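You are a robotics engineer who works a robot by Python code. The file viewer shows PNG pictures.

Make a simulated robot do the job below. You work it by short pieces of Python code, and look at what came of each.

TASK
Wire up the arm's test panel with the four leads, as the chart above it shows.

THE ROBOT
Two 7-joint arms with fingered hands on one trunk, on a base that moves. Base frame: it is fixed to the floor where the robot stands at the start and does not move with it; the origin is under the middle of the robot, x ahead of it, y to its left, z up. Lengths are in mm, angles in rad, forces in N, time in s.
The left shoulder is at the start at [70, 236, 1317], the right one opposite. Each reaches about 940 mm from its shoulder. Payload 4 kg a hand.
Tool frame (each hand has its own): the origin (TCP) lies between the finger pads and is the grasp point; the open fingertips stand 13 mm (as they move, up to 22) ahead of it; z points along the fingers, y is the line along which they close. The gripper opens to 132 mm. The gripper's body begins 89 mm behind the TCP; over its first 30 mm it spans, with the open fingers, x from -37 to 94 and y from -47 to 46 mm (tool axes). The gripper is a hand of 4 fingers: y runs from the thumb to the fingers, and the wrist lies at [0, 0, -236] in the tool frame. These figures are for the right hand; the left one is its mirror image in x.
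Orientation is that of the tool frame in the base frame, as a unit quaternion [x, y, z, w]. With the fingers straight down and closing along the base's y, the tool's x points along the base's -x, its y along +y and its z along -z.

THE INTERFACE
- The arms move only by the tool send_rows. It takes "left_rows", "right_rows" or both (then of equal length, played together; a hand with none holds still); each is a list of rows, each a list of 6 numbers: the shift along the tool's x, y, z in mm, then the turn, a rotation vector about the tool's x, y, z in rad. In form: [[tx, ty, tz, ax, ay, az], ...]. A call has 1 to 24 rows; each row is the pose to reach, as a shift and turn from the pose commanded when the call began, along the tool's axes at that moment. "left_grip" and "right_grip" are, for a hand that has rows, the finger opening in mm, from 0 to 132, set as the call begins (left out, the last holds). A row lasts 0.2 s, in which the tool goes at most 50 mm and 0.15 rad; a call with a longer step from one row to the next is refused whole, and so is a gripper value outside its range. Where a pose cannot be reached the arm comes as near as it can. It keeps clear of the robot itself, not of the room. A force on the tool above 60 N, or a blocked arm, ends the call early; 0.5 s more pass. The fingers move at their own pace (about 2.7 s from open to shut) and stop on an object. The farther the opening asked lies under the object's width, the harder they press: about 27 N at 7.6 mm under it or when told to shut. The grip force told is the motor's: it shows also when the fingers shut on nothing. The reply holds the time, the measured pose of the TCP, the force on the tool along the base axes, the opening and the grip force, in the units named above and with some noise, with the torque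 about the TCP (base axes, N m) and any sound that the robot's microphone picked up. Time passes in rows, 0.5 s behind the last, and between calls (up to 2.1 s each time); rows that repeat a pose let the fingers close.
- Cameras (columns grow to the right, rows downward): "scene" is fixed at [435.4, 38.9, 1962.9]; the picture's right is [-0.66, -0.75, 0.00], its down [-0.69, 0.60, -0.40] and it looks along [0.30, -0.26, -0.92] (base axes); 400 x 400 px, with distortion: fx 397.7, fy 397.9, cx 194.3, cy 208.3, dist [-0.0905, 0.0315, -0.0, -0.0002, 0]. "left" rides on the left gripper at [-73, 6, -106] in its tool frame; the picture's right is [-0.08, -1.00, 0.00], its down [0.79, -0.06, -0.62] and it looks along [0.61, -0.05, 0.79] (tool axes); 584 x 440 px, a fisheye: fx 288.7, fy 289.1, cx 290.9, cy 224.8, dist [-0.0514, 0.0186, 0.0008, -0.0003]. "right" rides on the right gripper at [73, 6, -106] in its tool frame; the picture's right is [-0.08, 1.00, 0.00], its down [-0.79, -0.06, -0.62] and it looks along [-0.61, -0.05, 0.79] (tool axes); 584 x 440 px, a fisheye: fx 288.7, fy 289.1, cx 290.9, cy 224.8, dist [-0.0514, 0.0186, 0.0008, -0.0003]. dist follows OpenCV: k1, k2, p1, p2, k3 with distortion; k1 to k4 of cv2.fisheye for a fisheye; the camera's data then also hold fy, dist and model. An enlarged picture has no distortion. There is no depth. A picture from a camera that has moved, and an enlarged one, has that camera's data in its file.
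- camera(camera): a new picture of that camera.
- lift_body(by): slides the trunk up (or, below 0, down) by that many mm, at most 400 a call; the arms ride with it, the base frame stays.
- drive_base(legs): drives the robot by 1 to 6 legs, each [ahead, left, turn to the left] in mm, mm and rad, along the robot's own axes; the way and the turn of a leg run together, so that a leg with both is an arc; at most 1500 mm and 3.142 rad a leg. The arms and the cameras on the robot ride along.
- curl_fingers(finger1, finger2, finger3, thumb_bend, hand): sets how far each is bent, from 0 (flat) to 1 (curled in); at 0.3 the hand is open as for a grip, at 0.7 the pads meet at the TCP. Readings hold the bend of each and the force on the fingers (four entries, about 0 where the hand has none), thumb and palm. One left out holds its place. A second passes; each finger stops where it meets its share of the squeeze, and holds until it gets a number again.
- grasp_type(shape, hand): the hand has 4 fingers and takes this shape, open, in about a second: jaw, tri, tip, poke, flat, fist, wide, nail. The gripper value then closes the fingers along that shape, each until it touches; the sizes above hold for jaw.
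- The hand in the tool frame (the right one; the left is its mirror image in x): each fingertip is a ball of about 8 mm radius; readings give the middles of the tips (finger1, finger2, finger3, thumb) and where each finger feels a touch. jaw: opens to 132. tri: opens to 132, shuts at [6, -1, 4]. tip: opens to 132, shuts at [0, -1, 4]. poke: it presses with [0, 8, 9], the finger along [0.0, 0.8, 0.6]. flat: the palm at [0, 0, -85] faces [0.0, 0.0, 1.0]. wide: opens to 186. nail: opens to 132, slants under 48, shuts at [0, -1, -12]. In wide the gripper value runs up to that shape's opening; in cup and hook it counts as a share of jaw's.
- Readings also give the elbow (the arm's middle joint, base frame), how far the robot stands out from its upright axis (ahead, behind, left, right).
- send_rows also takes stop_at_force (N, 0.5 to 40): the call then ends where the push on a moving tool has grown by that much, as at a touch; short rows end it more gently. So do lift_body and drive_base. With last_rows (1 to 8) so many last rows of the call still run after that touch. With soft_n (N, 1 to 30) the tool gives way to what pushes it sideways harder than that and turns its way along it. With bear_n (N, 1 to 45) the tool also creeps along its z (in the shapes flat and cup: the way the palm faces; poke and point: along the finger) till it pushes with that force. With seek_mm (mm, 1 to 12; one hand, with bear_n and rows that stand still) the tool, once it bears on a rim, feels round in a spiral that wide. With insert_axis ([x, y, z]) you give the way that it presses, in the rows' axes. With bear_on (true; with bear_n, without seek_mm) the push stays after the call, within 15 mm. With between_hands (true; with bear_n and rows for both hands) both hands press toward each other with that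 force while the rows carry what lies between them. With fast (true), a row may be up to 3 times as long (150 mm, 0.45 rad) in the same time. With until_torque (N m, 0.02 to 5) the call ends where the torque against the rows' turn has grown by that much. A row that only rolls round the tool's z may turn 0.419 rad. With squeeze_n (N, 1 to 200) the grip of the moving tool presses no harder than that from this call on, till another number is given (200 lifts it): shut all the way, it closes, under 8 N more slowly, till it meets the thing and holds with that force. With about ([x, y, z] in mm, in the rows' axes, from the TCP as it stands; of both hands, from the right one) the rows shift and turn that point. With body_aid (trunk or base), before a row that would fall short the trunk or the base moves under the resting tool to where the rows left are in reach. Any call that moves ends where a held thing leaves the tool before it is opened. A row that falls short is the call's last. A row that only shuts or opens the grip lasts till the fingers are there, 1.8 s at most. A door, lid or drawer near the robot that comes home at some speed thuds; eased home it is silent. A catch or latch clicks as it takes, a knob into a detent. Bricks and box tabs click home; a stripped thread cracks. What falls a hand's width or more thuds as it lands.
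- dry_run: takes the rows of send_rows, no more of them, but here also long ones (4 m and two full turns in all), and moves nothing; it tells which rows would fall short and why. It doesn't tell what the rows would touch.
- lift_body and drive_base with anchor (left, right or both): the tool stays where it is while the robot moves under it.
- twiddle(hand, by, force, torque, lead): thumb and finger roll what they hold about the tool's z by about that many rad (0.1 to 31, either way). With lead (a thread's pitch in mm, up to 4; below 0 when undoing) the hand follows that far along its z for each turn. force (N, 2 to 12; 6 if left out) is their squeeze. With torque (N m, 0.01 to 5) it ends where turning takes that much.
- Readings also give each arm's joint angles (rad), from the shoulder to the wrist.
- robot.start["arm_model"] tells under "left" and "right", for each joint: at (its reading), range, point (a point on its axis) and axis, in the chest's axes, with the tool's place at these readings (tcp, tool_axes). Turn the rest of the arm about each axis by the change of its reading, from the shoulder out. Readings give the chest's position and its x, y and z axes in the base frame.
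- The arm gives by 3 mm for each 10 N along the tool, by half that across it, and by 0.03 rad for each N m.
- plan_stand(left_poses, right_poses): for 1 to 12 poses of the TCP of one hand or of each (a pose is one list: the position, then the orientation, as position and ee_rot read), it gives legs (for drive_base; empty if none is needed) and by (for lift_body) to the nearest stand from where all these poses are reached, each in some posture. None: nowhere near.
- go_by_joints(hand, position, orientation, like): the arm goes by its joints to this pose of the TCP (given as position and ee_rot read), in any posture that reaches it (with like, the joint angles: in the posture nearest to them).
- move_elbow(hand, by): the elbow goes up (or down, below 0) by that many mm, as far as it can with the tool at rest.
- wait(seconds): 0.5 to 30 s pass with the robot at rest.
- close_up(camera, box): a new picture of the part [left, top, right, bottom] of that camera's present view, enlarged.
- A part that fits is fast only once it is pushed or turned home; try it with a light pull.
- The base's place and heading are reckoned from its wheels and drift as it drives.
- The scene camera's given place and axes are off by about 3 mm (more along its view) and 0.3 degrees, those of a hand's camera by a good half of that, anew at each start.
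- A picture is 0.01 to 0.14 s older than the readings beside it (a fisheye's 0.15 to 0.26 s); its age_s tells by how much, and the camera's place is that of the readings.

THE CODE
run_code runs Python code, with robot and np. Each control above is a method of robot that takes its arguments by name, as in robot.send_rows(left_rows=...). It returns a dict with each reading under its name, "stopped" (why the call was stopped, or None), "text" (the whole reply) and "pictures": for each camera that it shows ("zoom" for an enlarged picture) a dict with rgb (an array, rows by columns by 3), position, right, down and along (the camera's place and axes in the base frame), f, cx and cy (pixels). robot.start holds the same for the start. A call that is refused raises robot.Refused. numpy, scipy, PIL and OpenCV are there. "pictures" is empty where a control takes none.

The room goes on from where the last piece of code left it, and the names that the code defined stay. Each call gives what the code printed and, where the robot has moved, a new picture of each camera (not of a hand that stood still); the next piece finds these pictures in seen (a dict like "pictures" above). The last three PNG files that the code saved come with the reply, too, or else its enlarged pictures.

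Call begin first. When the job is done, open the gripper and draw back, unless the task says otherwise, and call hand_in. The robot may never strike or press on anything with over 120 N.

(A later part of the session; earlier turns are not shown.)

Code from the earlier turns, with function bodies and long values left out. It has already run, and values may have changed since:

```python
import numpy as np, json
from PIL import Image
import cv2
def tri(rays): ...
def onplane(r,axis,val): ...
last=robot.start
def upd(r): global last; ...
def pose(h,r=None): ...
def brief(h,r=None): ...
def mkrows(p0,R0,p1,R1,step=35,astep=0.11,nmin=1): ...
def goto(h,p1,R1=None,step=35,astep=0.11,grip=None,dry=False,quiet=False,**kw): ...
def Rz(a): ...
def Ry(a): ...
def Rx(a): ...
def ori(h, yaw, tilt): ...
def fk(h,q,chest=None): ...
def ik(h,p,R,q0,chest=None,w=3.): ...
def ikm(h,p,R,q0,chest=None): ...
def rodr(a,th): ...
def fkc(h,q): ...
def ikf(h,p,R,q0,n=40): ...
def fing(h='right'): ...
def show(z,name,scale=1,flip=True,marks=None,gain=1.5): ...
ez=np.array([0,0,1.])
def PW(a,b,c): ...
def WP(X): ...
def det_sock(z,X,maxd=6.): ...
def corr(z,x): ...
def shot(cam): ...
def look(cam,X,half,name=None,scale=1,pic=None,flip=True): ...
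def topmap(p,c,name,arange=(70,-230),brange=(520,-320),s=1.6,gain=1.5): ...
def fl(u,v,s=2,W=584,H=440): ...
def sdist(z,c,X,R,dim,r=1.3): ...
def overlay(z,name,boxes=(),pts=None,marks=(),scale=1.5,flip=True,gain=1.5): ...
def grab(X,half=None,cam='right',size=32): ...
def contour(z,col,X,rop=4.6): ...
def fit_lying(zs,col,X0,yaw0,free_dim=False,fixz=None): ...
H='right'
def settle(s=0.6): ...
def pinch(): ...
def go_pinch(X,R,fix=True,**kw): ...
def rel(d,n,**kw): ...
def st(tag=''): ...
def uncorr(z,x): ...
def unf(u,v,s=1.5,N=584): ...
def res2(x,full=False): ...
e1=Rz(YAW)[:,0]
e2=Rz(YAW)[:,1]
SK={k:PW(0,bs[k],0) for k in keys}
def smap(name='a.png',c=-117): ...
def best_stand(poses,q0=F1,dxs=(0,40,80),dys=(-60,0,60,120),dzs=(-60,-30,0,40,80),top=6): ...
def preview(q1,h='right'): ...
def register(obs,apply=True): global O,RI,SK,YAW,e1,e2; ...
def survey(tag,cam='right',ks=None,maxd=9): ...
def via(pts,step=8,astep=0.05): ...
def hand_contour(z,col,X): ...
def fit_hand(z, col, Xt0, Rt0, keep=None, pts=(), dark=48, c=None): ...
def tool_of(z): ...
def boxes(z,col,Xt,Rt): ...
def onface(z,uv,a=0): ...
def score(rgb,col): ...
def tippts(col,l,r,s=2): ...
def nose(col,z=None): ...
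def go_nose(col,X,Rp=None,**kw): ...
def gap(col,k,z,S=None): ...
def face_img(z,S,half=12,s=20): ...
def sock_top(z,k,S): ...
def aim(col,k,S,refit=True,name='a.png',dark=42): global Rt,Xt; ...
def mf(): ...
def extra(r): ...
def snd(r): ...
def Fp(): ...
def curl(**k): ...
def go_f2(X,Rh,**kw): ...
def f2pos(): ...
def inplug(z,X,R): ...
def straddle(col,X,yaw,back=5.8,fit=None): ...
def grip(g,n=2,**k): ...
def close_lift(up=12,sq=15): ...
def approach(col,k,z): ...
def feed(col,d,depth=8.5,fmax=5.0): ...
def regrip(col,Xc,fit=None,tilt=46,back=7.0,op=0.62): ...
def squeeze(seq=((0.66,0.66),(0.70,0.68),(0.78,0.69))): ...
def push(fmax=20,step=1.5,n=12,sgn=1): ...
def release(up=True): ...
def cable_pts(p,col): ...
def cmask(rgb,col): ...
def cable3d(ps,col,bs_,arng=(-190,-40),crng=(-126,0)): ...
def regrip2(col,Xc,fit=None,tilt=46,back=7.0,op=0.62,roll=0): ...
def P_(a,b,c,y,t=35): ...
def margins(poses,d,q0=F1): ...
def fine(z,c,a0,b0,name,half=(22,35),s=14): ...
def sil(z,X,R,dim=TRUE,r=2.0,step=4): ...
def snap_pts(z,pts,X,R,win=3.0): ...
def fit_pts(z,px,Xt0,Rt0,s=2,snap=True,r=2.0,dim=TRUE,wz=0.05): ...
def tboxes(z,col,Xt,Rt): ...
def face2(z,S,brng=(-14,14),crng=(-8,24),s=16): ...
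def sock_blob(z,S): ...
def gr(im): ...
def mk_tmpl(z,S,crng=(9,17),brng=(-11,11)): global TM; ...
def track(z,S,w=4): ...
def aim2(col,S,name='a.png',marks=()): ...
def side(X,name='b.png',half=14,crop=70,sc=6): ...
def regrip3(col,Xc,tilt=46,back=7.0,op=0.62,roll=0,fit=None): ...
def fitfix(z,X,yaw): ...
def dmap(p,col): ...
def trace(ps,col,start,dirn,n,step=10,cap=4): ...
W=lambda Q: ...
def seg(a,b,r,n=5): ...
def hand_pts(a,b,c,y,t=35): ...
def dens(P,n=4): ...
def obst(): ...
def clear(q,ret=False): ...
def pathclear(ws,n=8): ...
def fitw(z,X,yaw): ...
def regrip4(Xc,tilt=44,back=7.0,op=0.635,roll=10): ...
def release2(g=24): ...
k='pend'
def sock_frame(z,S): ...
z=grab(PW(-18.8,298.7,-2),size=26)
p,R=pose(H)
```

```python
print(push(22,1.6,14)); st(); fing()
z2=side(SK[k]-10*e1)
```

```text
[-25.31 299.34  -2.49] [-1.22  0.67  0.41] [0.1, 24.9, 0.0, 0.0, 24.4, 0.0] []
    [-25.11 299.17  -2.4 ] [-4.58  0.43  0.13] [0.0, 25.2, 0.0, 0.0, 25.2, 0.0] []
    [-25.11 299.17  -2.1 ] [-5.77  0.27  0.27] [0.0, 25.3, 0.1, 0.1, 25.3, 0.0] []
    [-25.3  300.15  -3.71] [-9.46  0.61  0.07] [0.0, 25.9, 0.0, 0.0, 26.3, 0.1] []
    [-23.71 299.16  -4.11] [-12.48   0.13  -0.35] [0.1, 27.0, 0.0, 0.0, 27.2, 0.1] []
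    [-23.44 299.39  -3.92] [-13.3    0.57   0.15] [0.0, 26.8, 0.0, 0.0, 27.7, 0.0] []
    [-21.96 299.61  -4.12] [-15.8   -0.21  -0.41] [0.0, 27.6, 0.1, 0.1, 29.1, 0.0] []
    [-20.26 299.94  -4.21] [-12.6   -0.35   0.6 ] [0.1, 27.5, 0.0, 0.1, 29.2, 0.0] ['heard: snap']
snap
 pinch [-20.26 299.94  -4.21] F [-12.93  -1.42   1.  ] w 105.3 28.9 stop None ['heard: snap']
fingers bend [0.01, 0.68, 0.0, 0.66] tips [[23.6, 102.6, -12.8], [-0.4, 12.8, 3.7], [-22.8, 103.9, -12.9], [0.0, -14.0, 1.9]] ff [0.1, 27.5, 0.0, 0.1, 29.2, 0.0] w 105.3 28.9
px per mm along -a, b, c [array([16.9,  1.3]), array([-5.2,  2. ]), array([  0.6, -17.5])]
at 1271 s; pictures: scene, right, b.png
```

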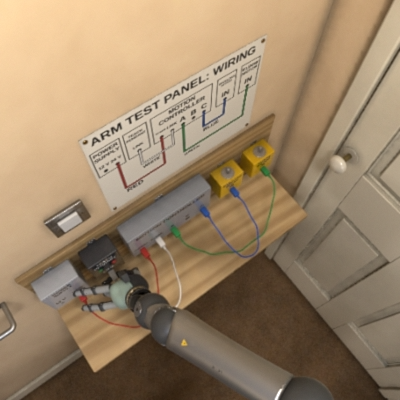

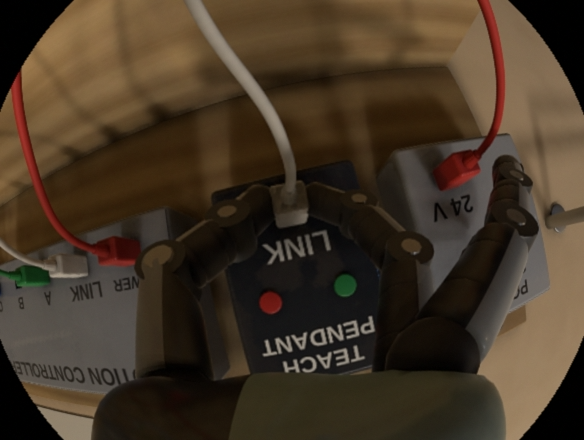

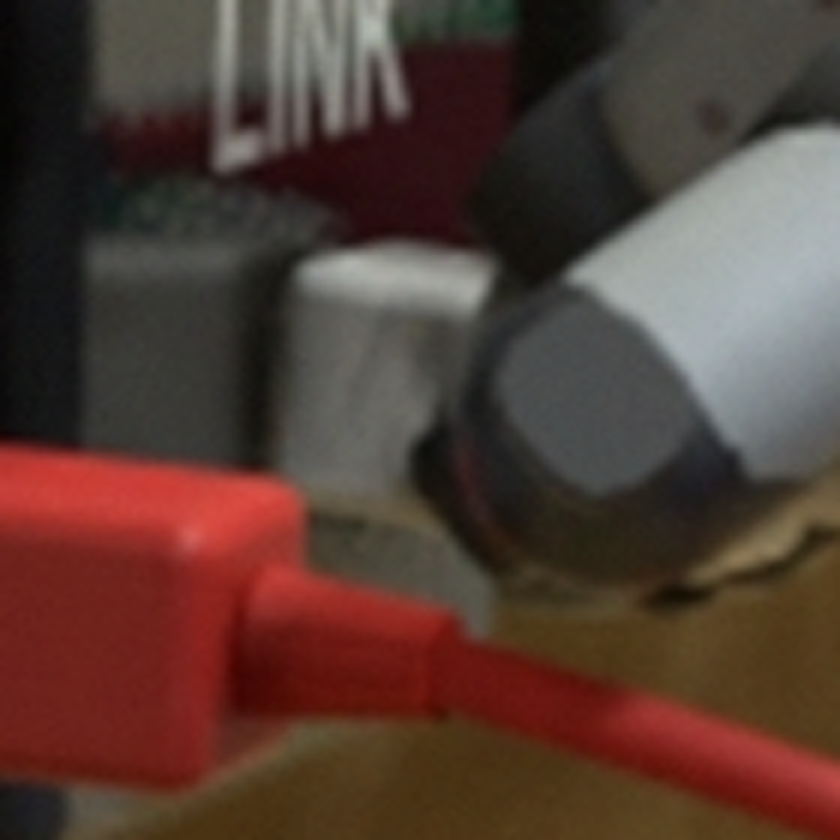

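```python
print(push(3.0,1.8,12,sgn=-1)); st()
side(SK[k]-10*e1,'c.png')
print(push(14,2.0,10)); st()
release2(); fing()
z2=side(SK[k]-10*e1)
```

```text
[-20.27 300.04  -3.81] [-12.19  -1.3    0.72] [0.1, 27.1, 0.1, 0.0, 29.5, 0.0] []
    [-19.9  299.17  -3.2 ] [-8.2   0.34 -0.06] [0.1, 27.3, 0.1, 0.0, 27.7, 0.1] []
    [-20.2  299.15  -3.2 ] [-2.38 -0.29  0.05] [0.1, 26.5, 0.1, 0.0, 27.2, 0.0] []
    [-20.4  299.34  -2.19] [ 1.18 -0.89  0.01] [0.1, 25.7, 0.0, 0.0, 26.5, 0.0] []
    [-20.78 299.3   -2.17] [ 6.01 -0.74  0.18] [0.0, 24.9, 0.0, 0.1, 24.9, 0.0] []
limit
 pinch [-20.78 299.3   -2.17] F [ 5.43 -0.17 -0.1 ] w 105.0 24.6 stop None []
px per mm along -a, b, c [array([16.9,  1.4]), array([-5.1,  2.1]), array([  0.6, -17.5])]
    [-20.48 299.13  -2.29] [2.34 0.85 0.34] [0.0, 25.5, 0.0, 0.1, 24.9, 0.0] []
    [-20.18 299.05  -2.49] [-2.64  0.66  0.23] [0.0, 25.7, 0.0, 0.1, 25.4, 0.1] []
    [-19.88 298.97  -2.7 ] [-7.32  0.38  0.51] [0.0, 25.9, 0.0, 0.1, 25.9, 0.1] []
    [-19.47 298.7   -3.32] [-11.82  -0.29   0.91] [0.1, 25.8, 0.0, 0.1, 27.2, 0.0] []
    [-19.16 298.53  -2.82] [-14.22   0.19   0.42] [0.0, 26.2, 0.1, 0.0, 27.4, 0.0] []
limit
 pinch [-19.16 298.53  -2.82] F [-15.28   0.4   -0.1 ] w 104.8 26.7 stop None []
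    [-20.   299.26  -1.6 ] [-7.83  0.1  -0.08] [0.0, 26.0, 0.0, 0.1, 26.4, 0.0] []
    [-20.5  299.33  -1.19] [-1.02  0.52 -0.24] [0.0, 25.6, 0.0, 0.0, 25.6, 0.0] []
tip bend [0.0, 0.63, 0.03, 0.63] tips [[22.6, 103.4, -11.7], [0.1, 19.7, 5.4], [-22.5, 100.8, -9.0], [0.1, -21.0, 2.9]] ff [0.0, 0.0, 0.0, 0.0, 0.0, 0.1] w 23.4 0.0
 pinch [-19.61 299.5   -0.39] F [-0.02  0.3   0.  ] w 23.4 0.0 stop None []
 pinch [-36.87 299.64  30.11] F [ 0.22 -0.18  0.1 ] w 24.3 0.0 stop None []
tip bend [0.0, 0.63, 0.02, 0.62] tips [[22.6, 103.4, -11.7], [0.1, 19.7, 5.4], [-22.5, 100.8, -9.0], [-0.1, -21.4, 2.6]] ff [0.0, 0.1, 0.0, 0.0, 0.0, 0.1] w 24.3 0.0
px per mm along -a, b, c [array([16.9,  1.4]), array([-5.1,  2.1]), array([  0.6, -17.5])]
at 1286 s; pictures: scene, right, c.png, b.png
```

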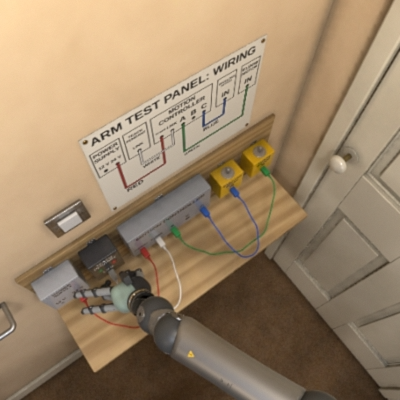

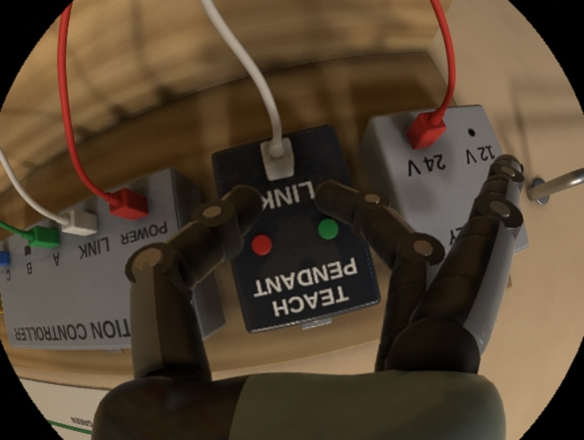

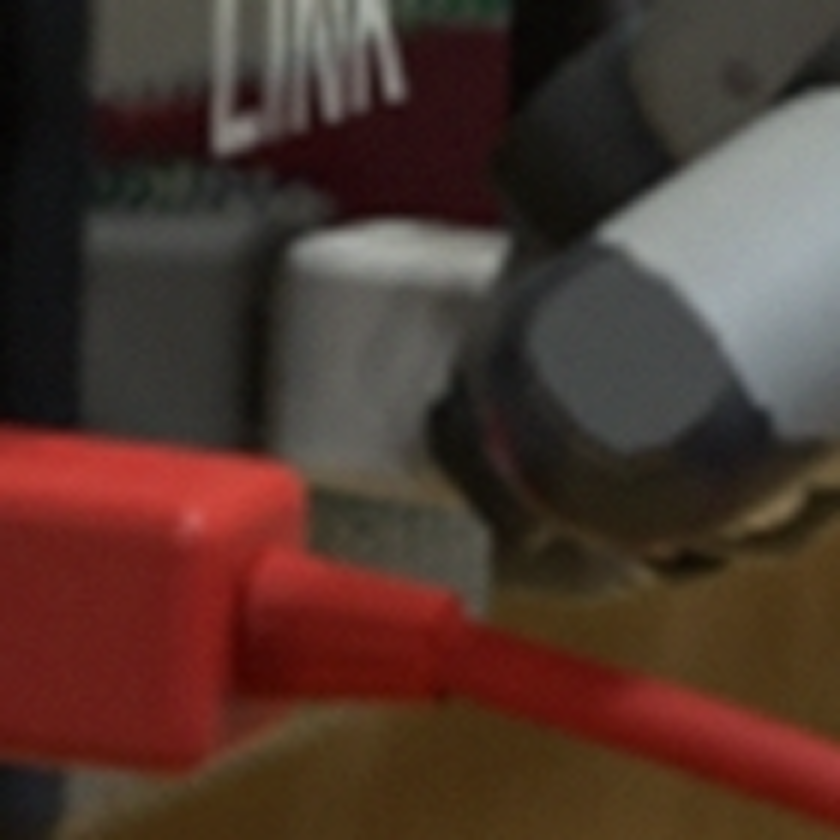

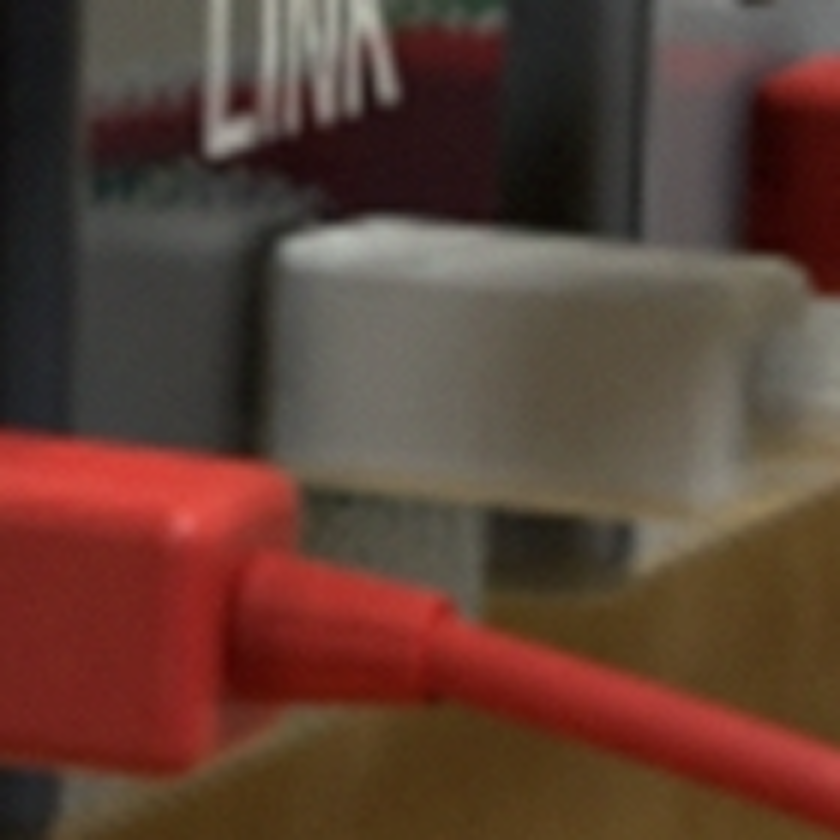

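```python
rel(-45*e1+25*ez,10,stop_at_force=5); st()
print(via([(-130,298,85,0),(-220,330,130,0)]))
upd(robot.grasp_type(shape='jaw',hand='right')); fing()
smap('c.png')
```

```text
pinch [-82.72 299.72  56.71] F [-0.18 -0.22  0.6 ] w 24.3 0.0 stop None []
(-130, 298, 85, 0) pinch [-128.41  298.16   83.55] F [-1.31  0.1  -0.4 ] w 24.3 0.1 stop None []
(-220, 330, 130, 0) pinch [-219.15  329.25  132.04] F [ 0.62 -0.25 -0.3 ] w 24.3 0.1 stop None []
True
jaw bend [0.29, 0.31, 0.28, 0.32] tips [[23.4, 74.7, 4.0], [-0.2, 72.2, 6.1], [-22.4, 72.6, 7.1], [-0.2, -72.8, 5.3]] ff [0.0, 0.0, 0.0, 0.1, 0.1, 0.0] w 131.8 0.1
at 1295 s; pictures: scene, right, c.png
```

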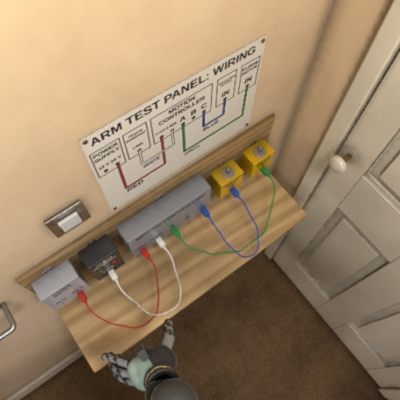

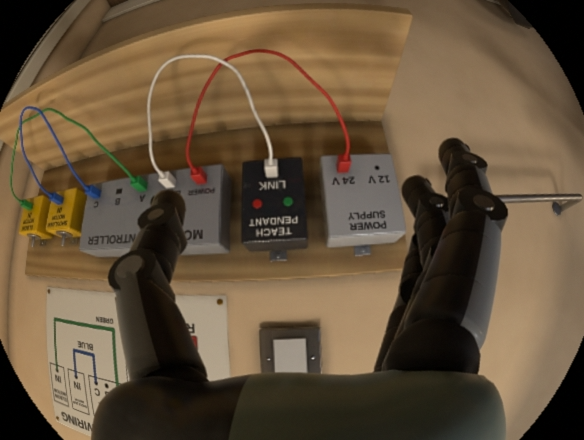

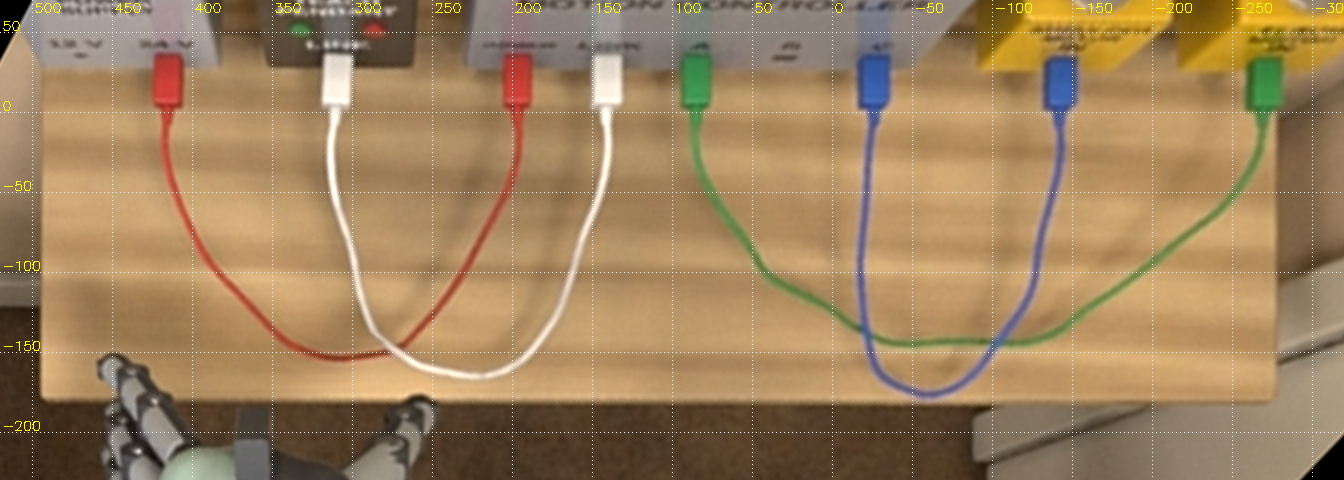

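```python
print(via([(-260,200,160,0),(-260,20,160,0)],step=15))
settle(0.8)
p=shot('right')
z=robot.close_up(camera='scene',box=[70,25,280,235])['pictures']['zoom']; show(z,'a.png',2,False)
look('right',PW(-10,-150,20),70,'b.png',1.5,pic=p)
look('right',PW(-10,110,20),110,'c.png',1.5,pic=p)
```

```text
(-260, 200, 160, 0) pinch [-260.11  200.49  157.85] F [ 0.16 -0.79  0.  ] w 131.2 0.0 stop None []
(-260, 20, 160, 0) pinch [-259.75   22.05  160.74] F [0.  0.  0.2] w 131.2 0.1 stop None []
True
at 1302 s; pictures: scene, right, a.png, b.png, c.png
```

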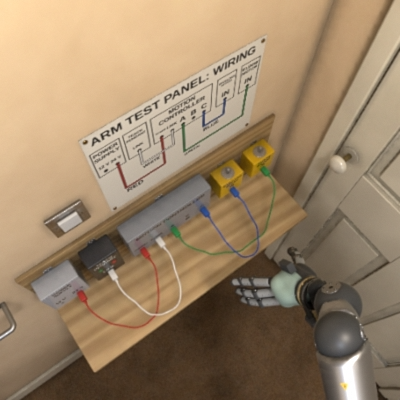

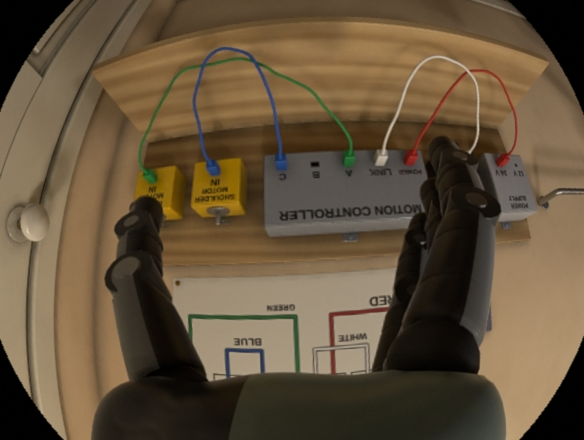

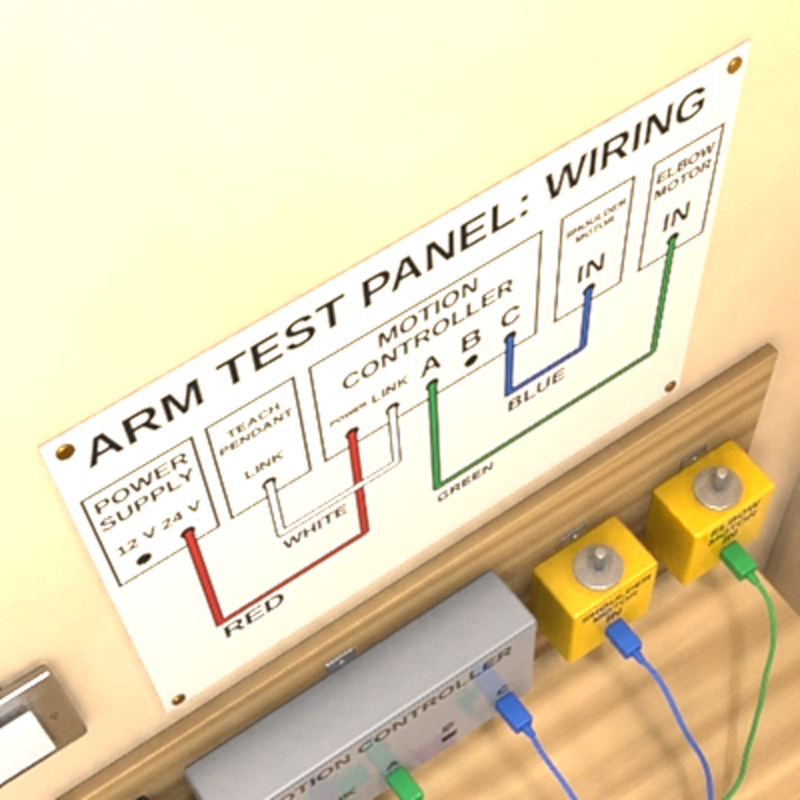

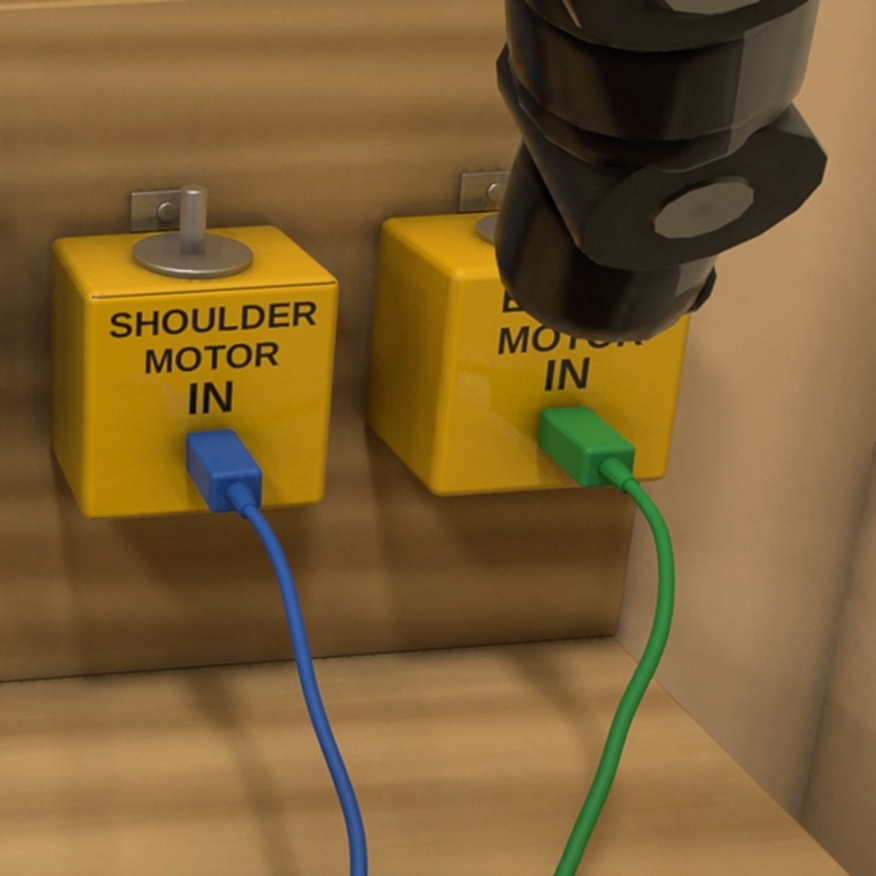

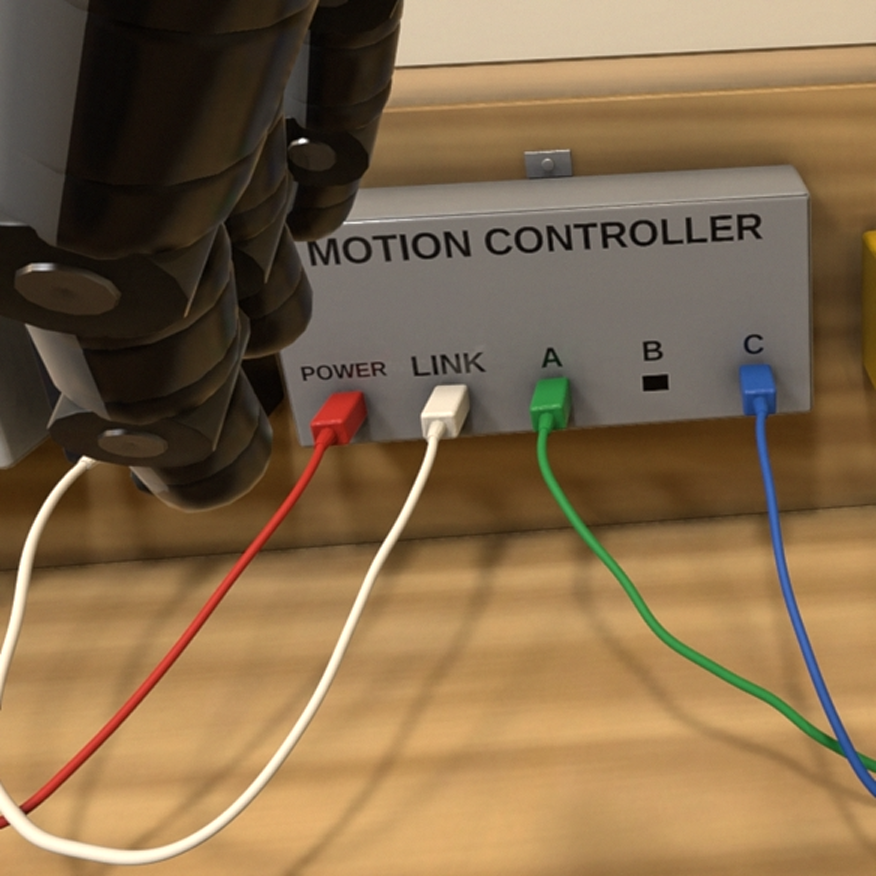

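```python
print(via([(-300,220,170,0)],step=15))
upd(robot.wait(seconds=5)); print(snd(last) if 'text' in last else '')
ps=shot('scene')
tiles=[]
names=[n for n in SK if n not in ('B','12V','12')]
print(names)
for n in names:
    z=look('scene',SK[n]-12*e1,14,pic=ps)
    a=cv2.resize(z['rgb'],(300,300),interpolation=cv2.INTER_AREA).copy()
    cv2.putText(a,str(n),(6,24),cv2.FONT_HERSHEY_SIMPLEX,0.8,(255,0,255),2); tiles.append(a)
while len(tiles)%4: tiles.append(np.zeros_like(tiles[0]))
Image.fromarray(np.vstack([np.hstack(tiles[i:i+4]) for i in range(0,len(tiles),4)])).save('a.png')
look('left',PW(-15,300,0),30,'b.png',1.5)
print(last['left_gripper_width'],last['right_gripper_width'],last['left_wrist_force'],last['right_wrist_force'])
```

```text
(-300, 220, 170, 0) pinch [-299.61  218.99  171.35] F [-0.48  0.97  0.  ] w 131.2 0.1 stop None []
True
[]
['elbow', 'shoulder', 'C', 'A', 'LINK', 'POWER', 'pend', '24V']
131.9 131.2 [0.1, -0.5, 0.1] [-0.6, -0.4, 0.7]
at 1310 s; pictures: scene, right, a.png, b.png
```

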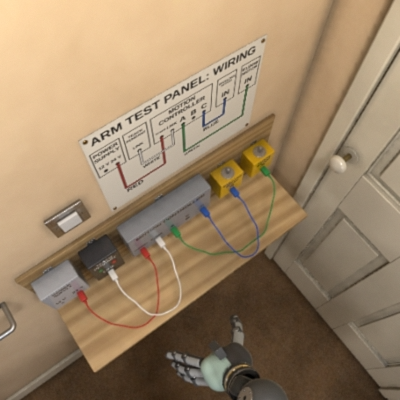

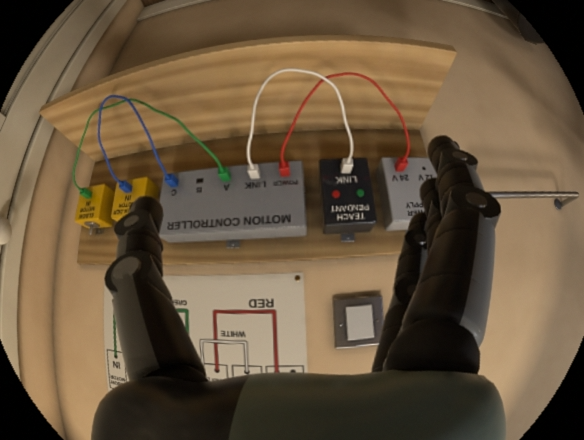

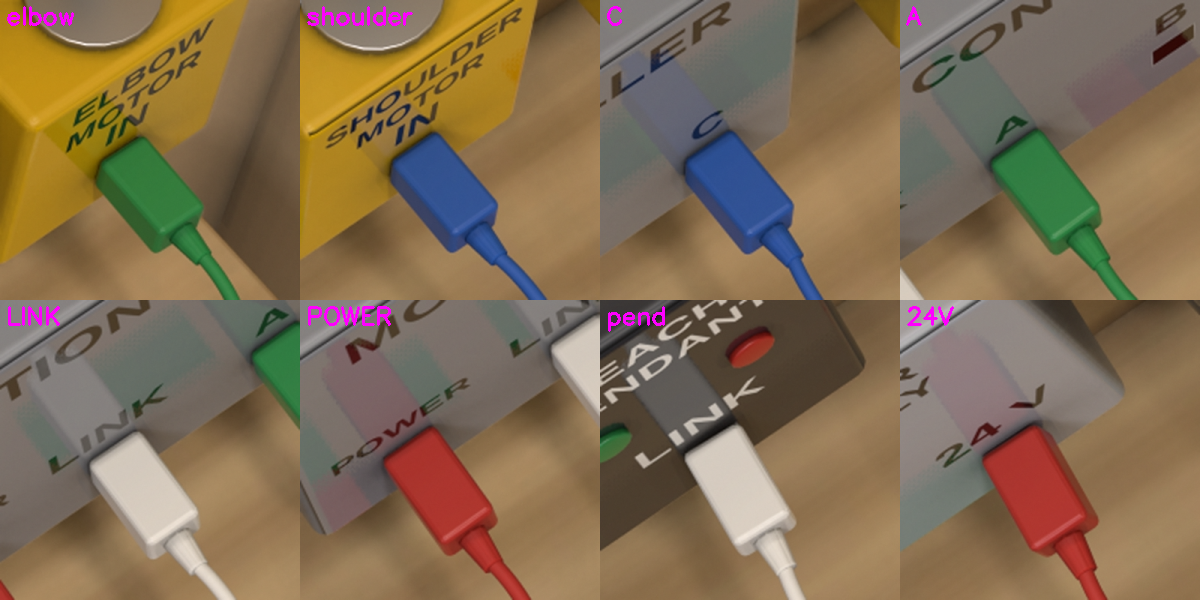

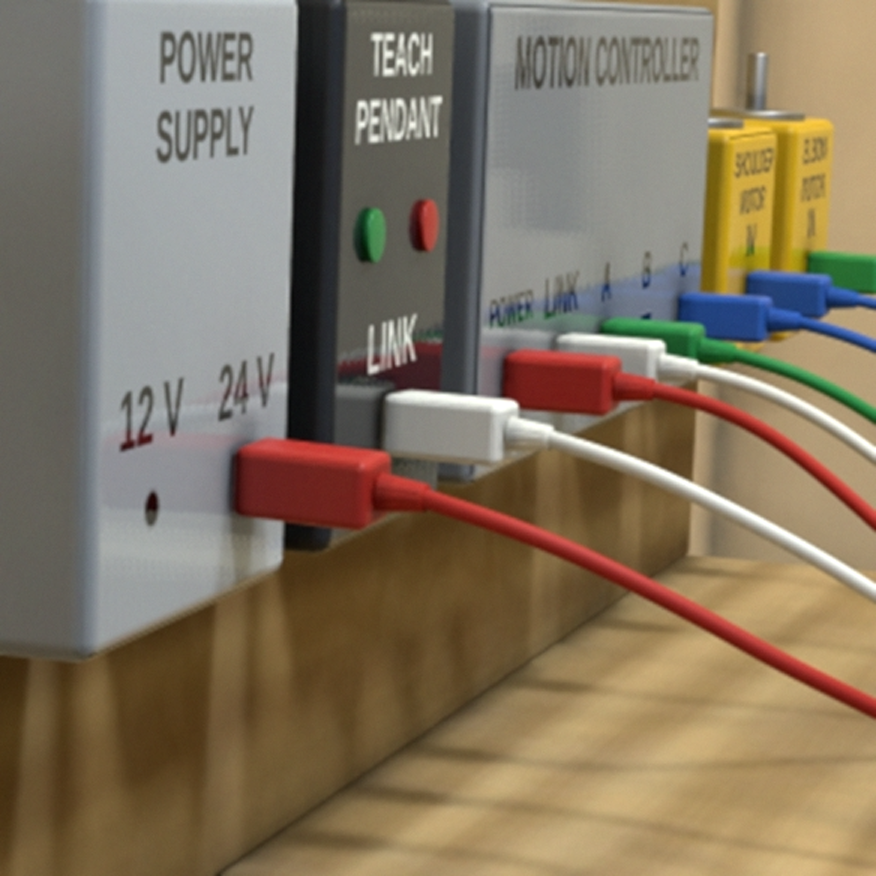

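Request:
hand_in()

```text
Handed in.
```

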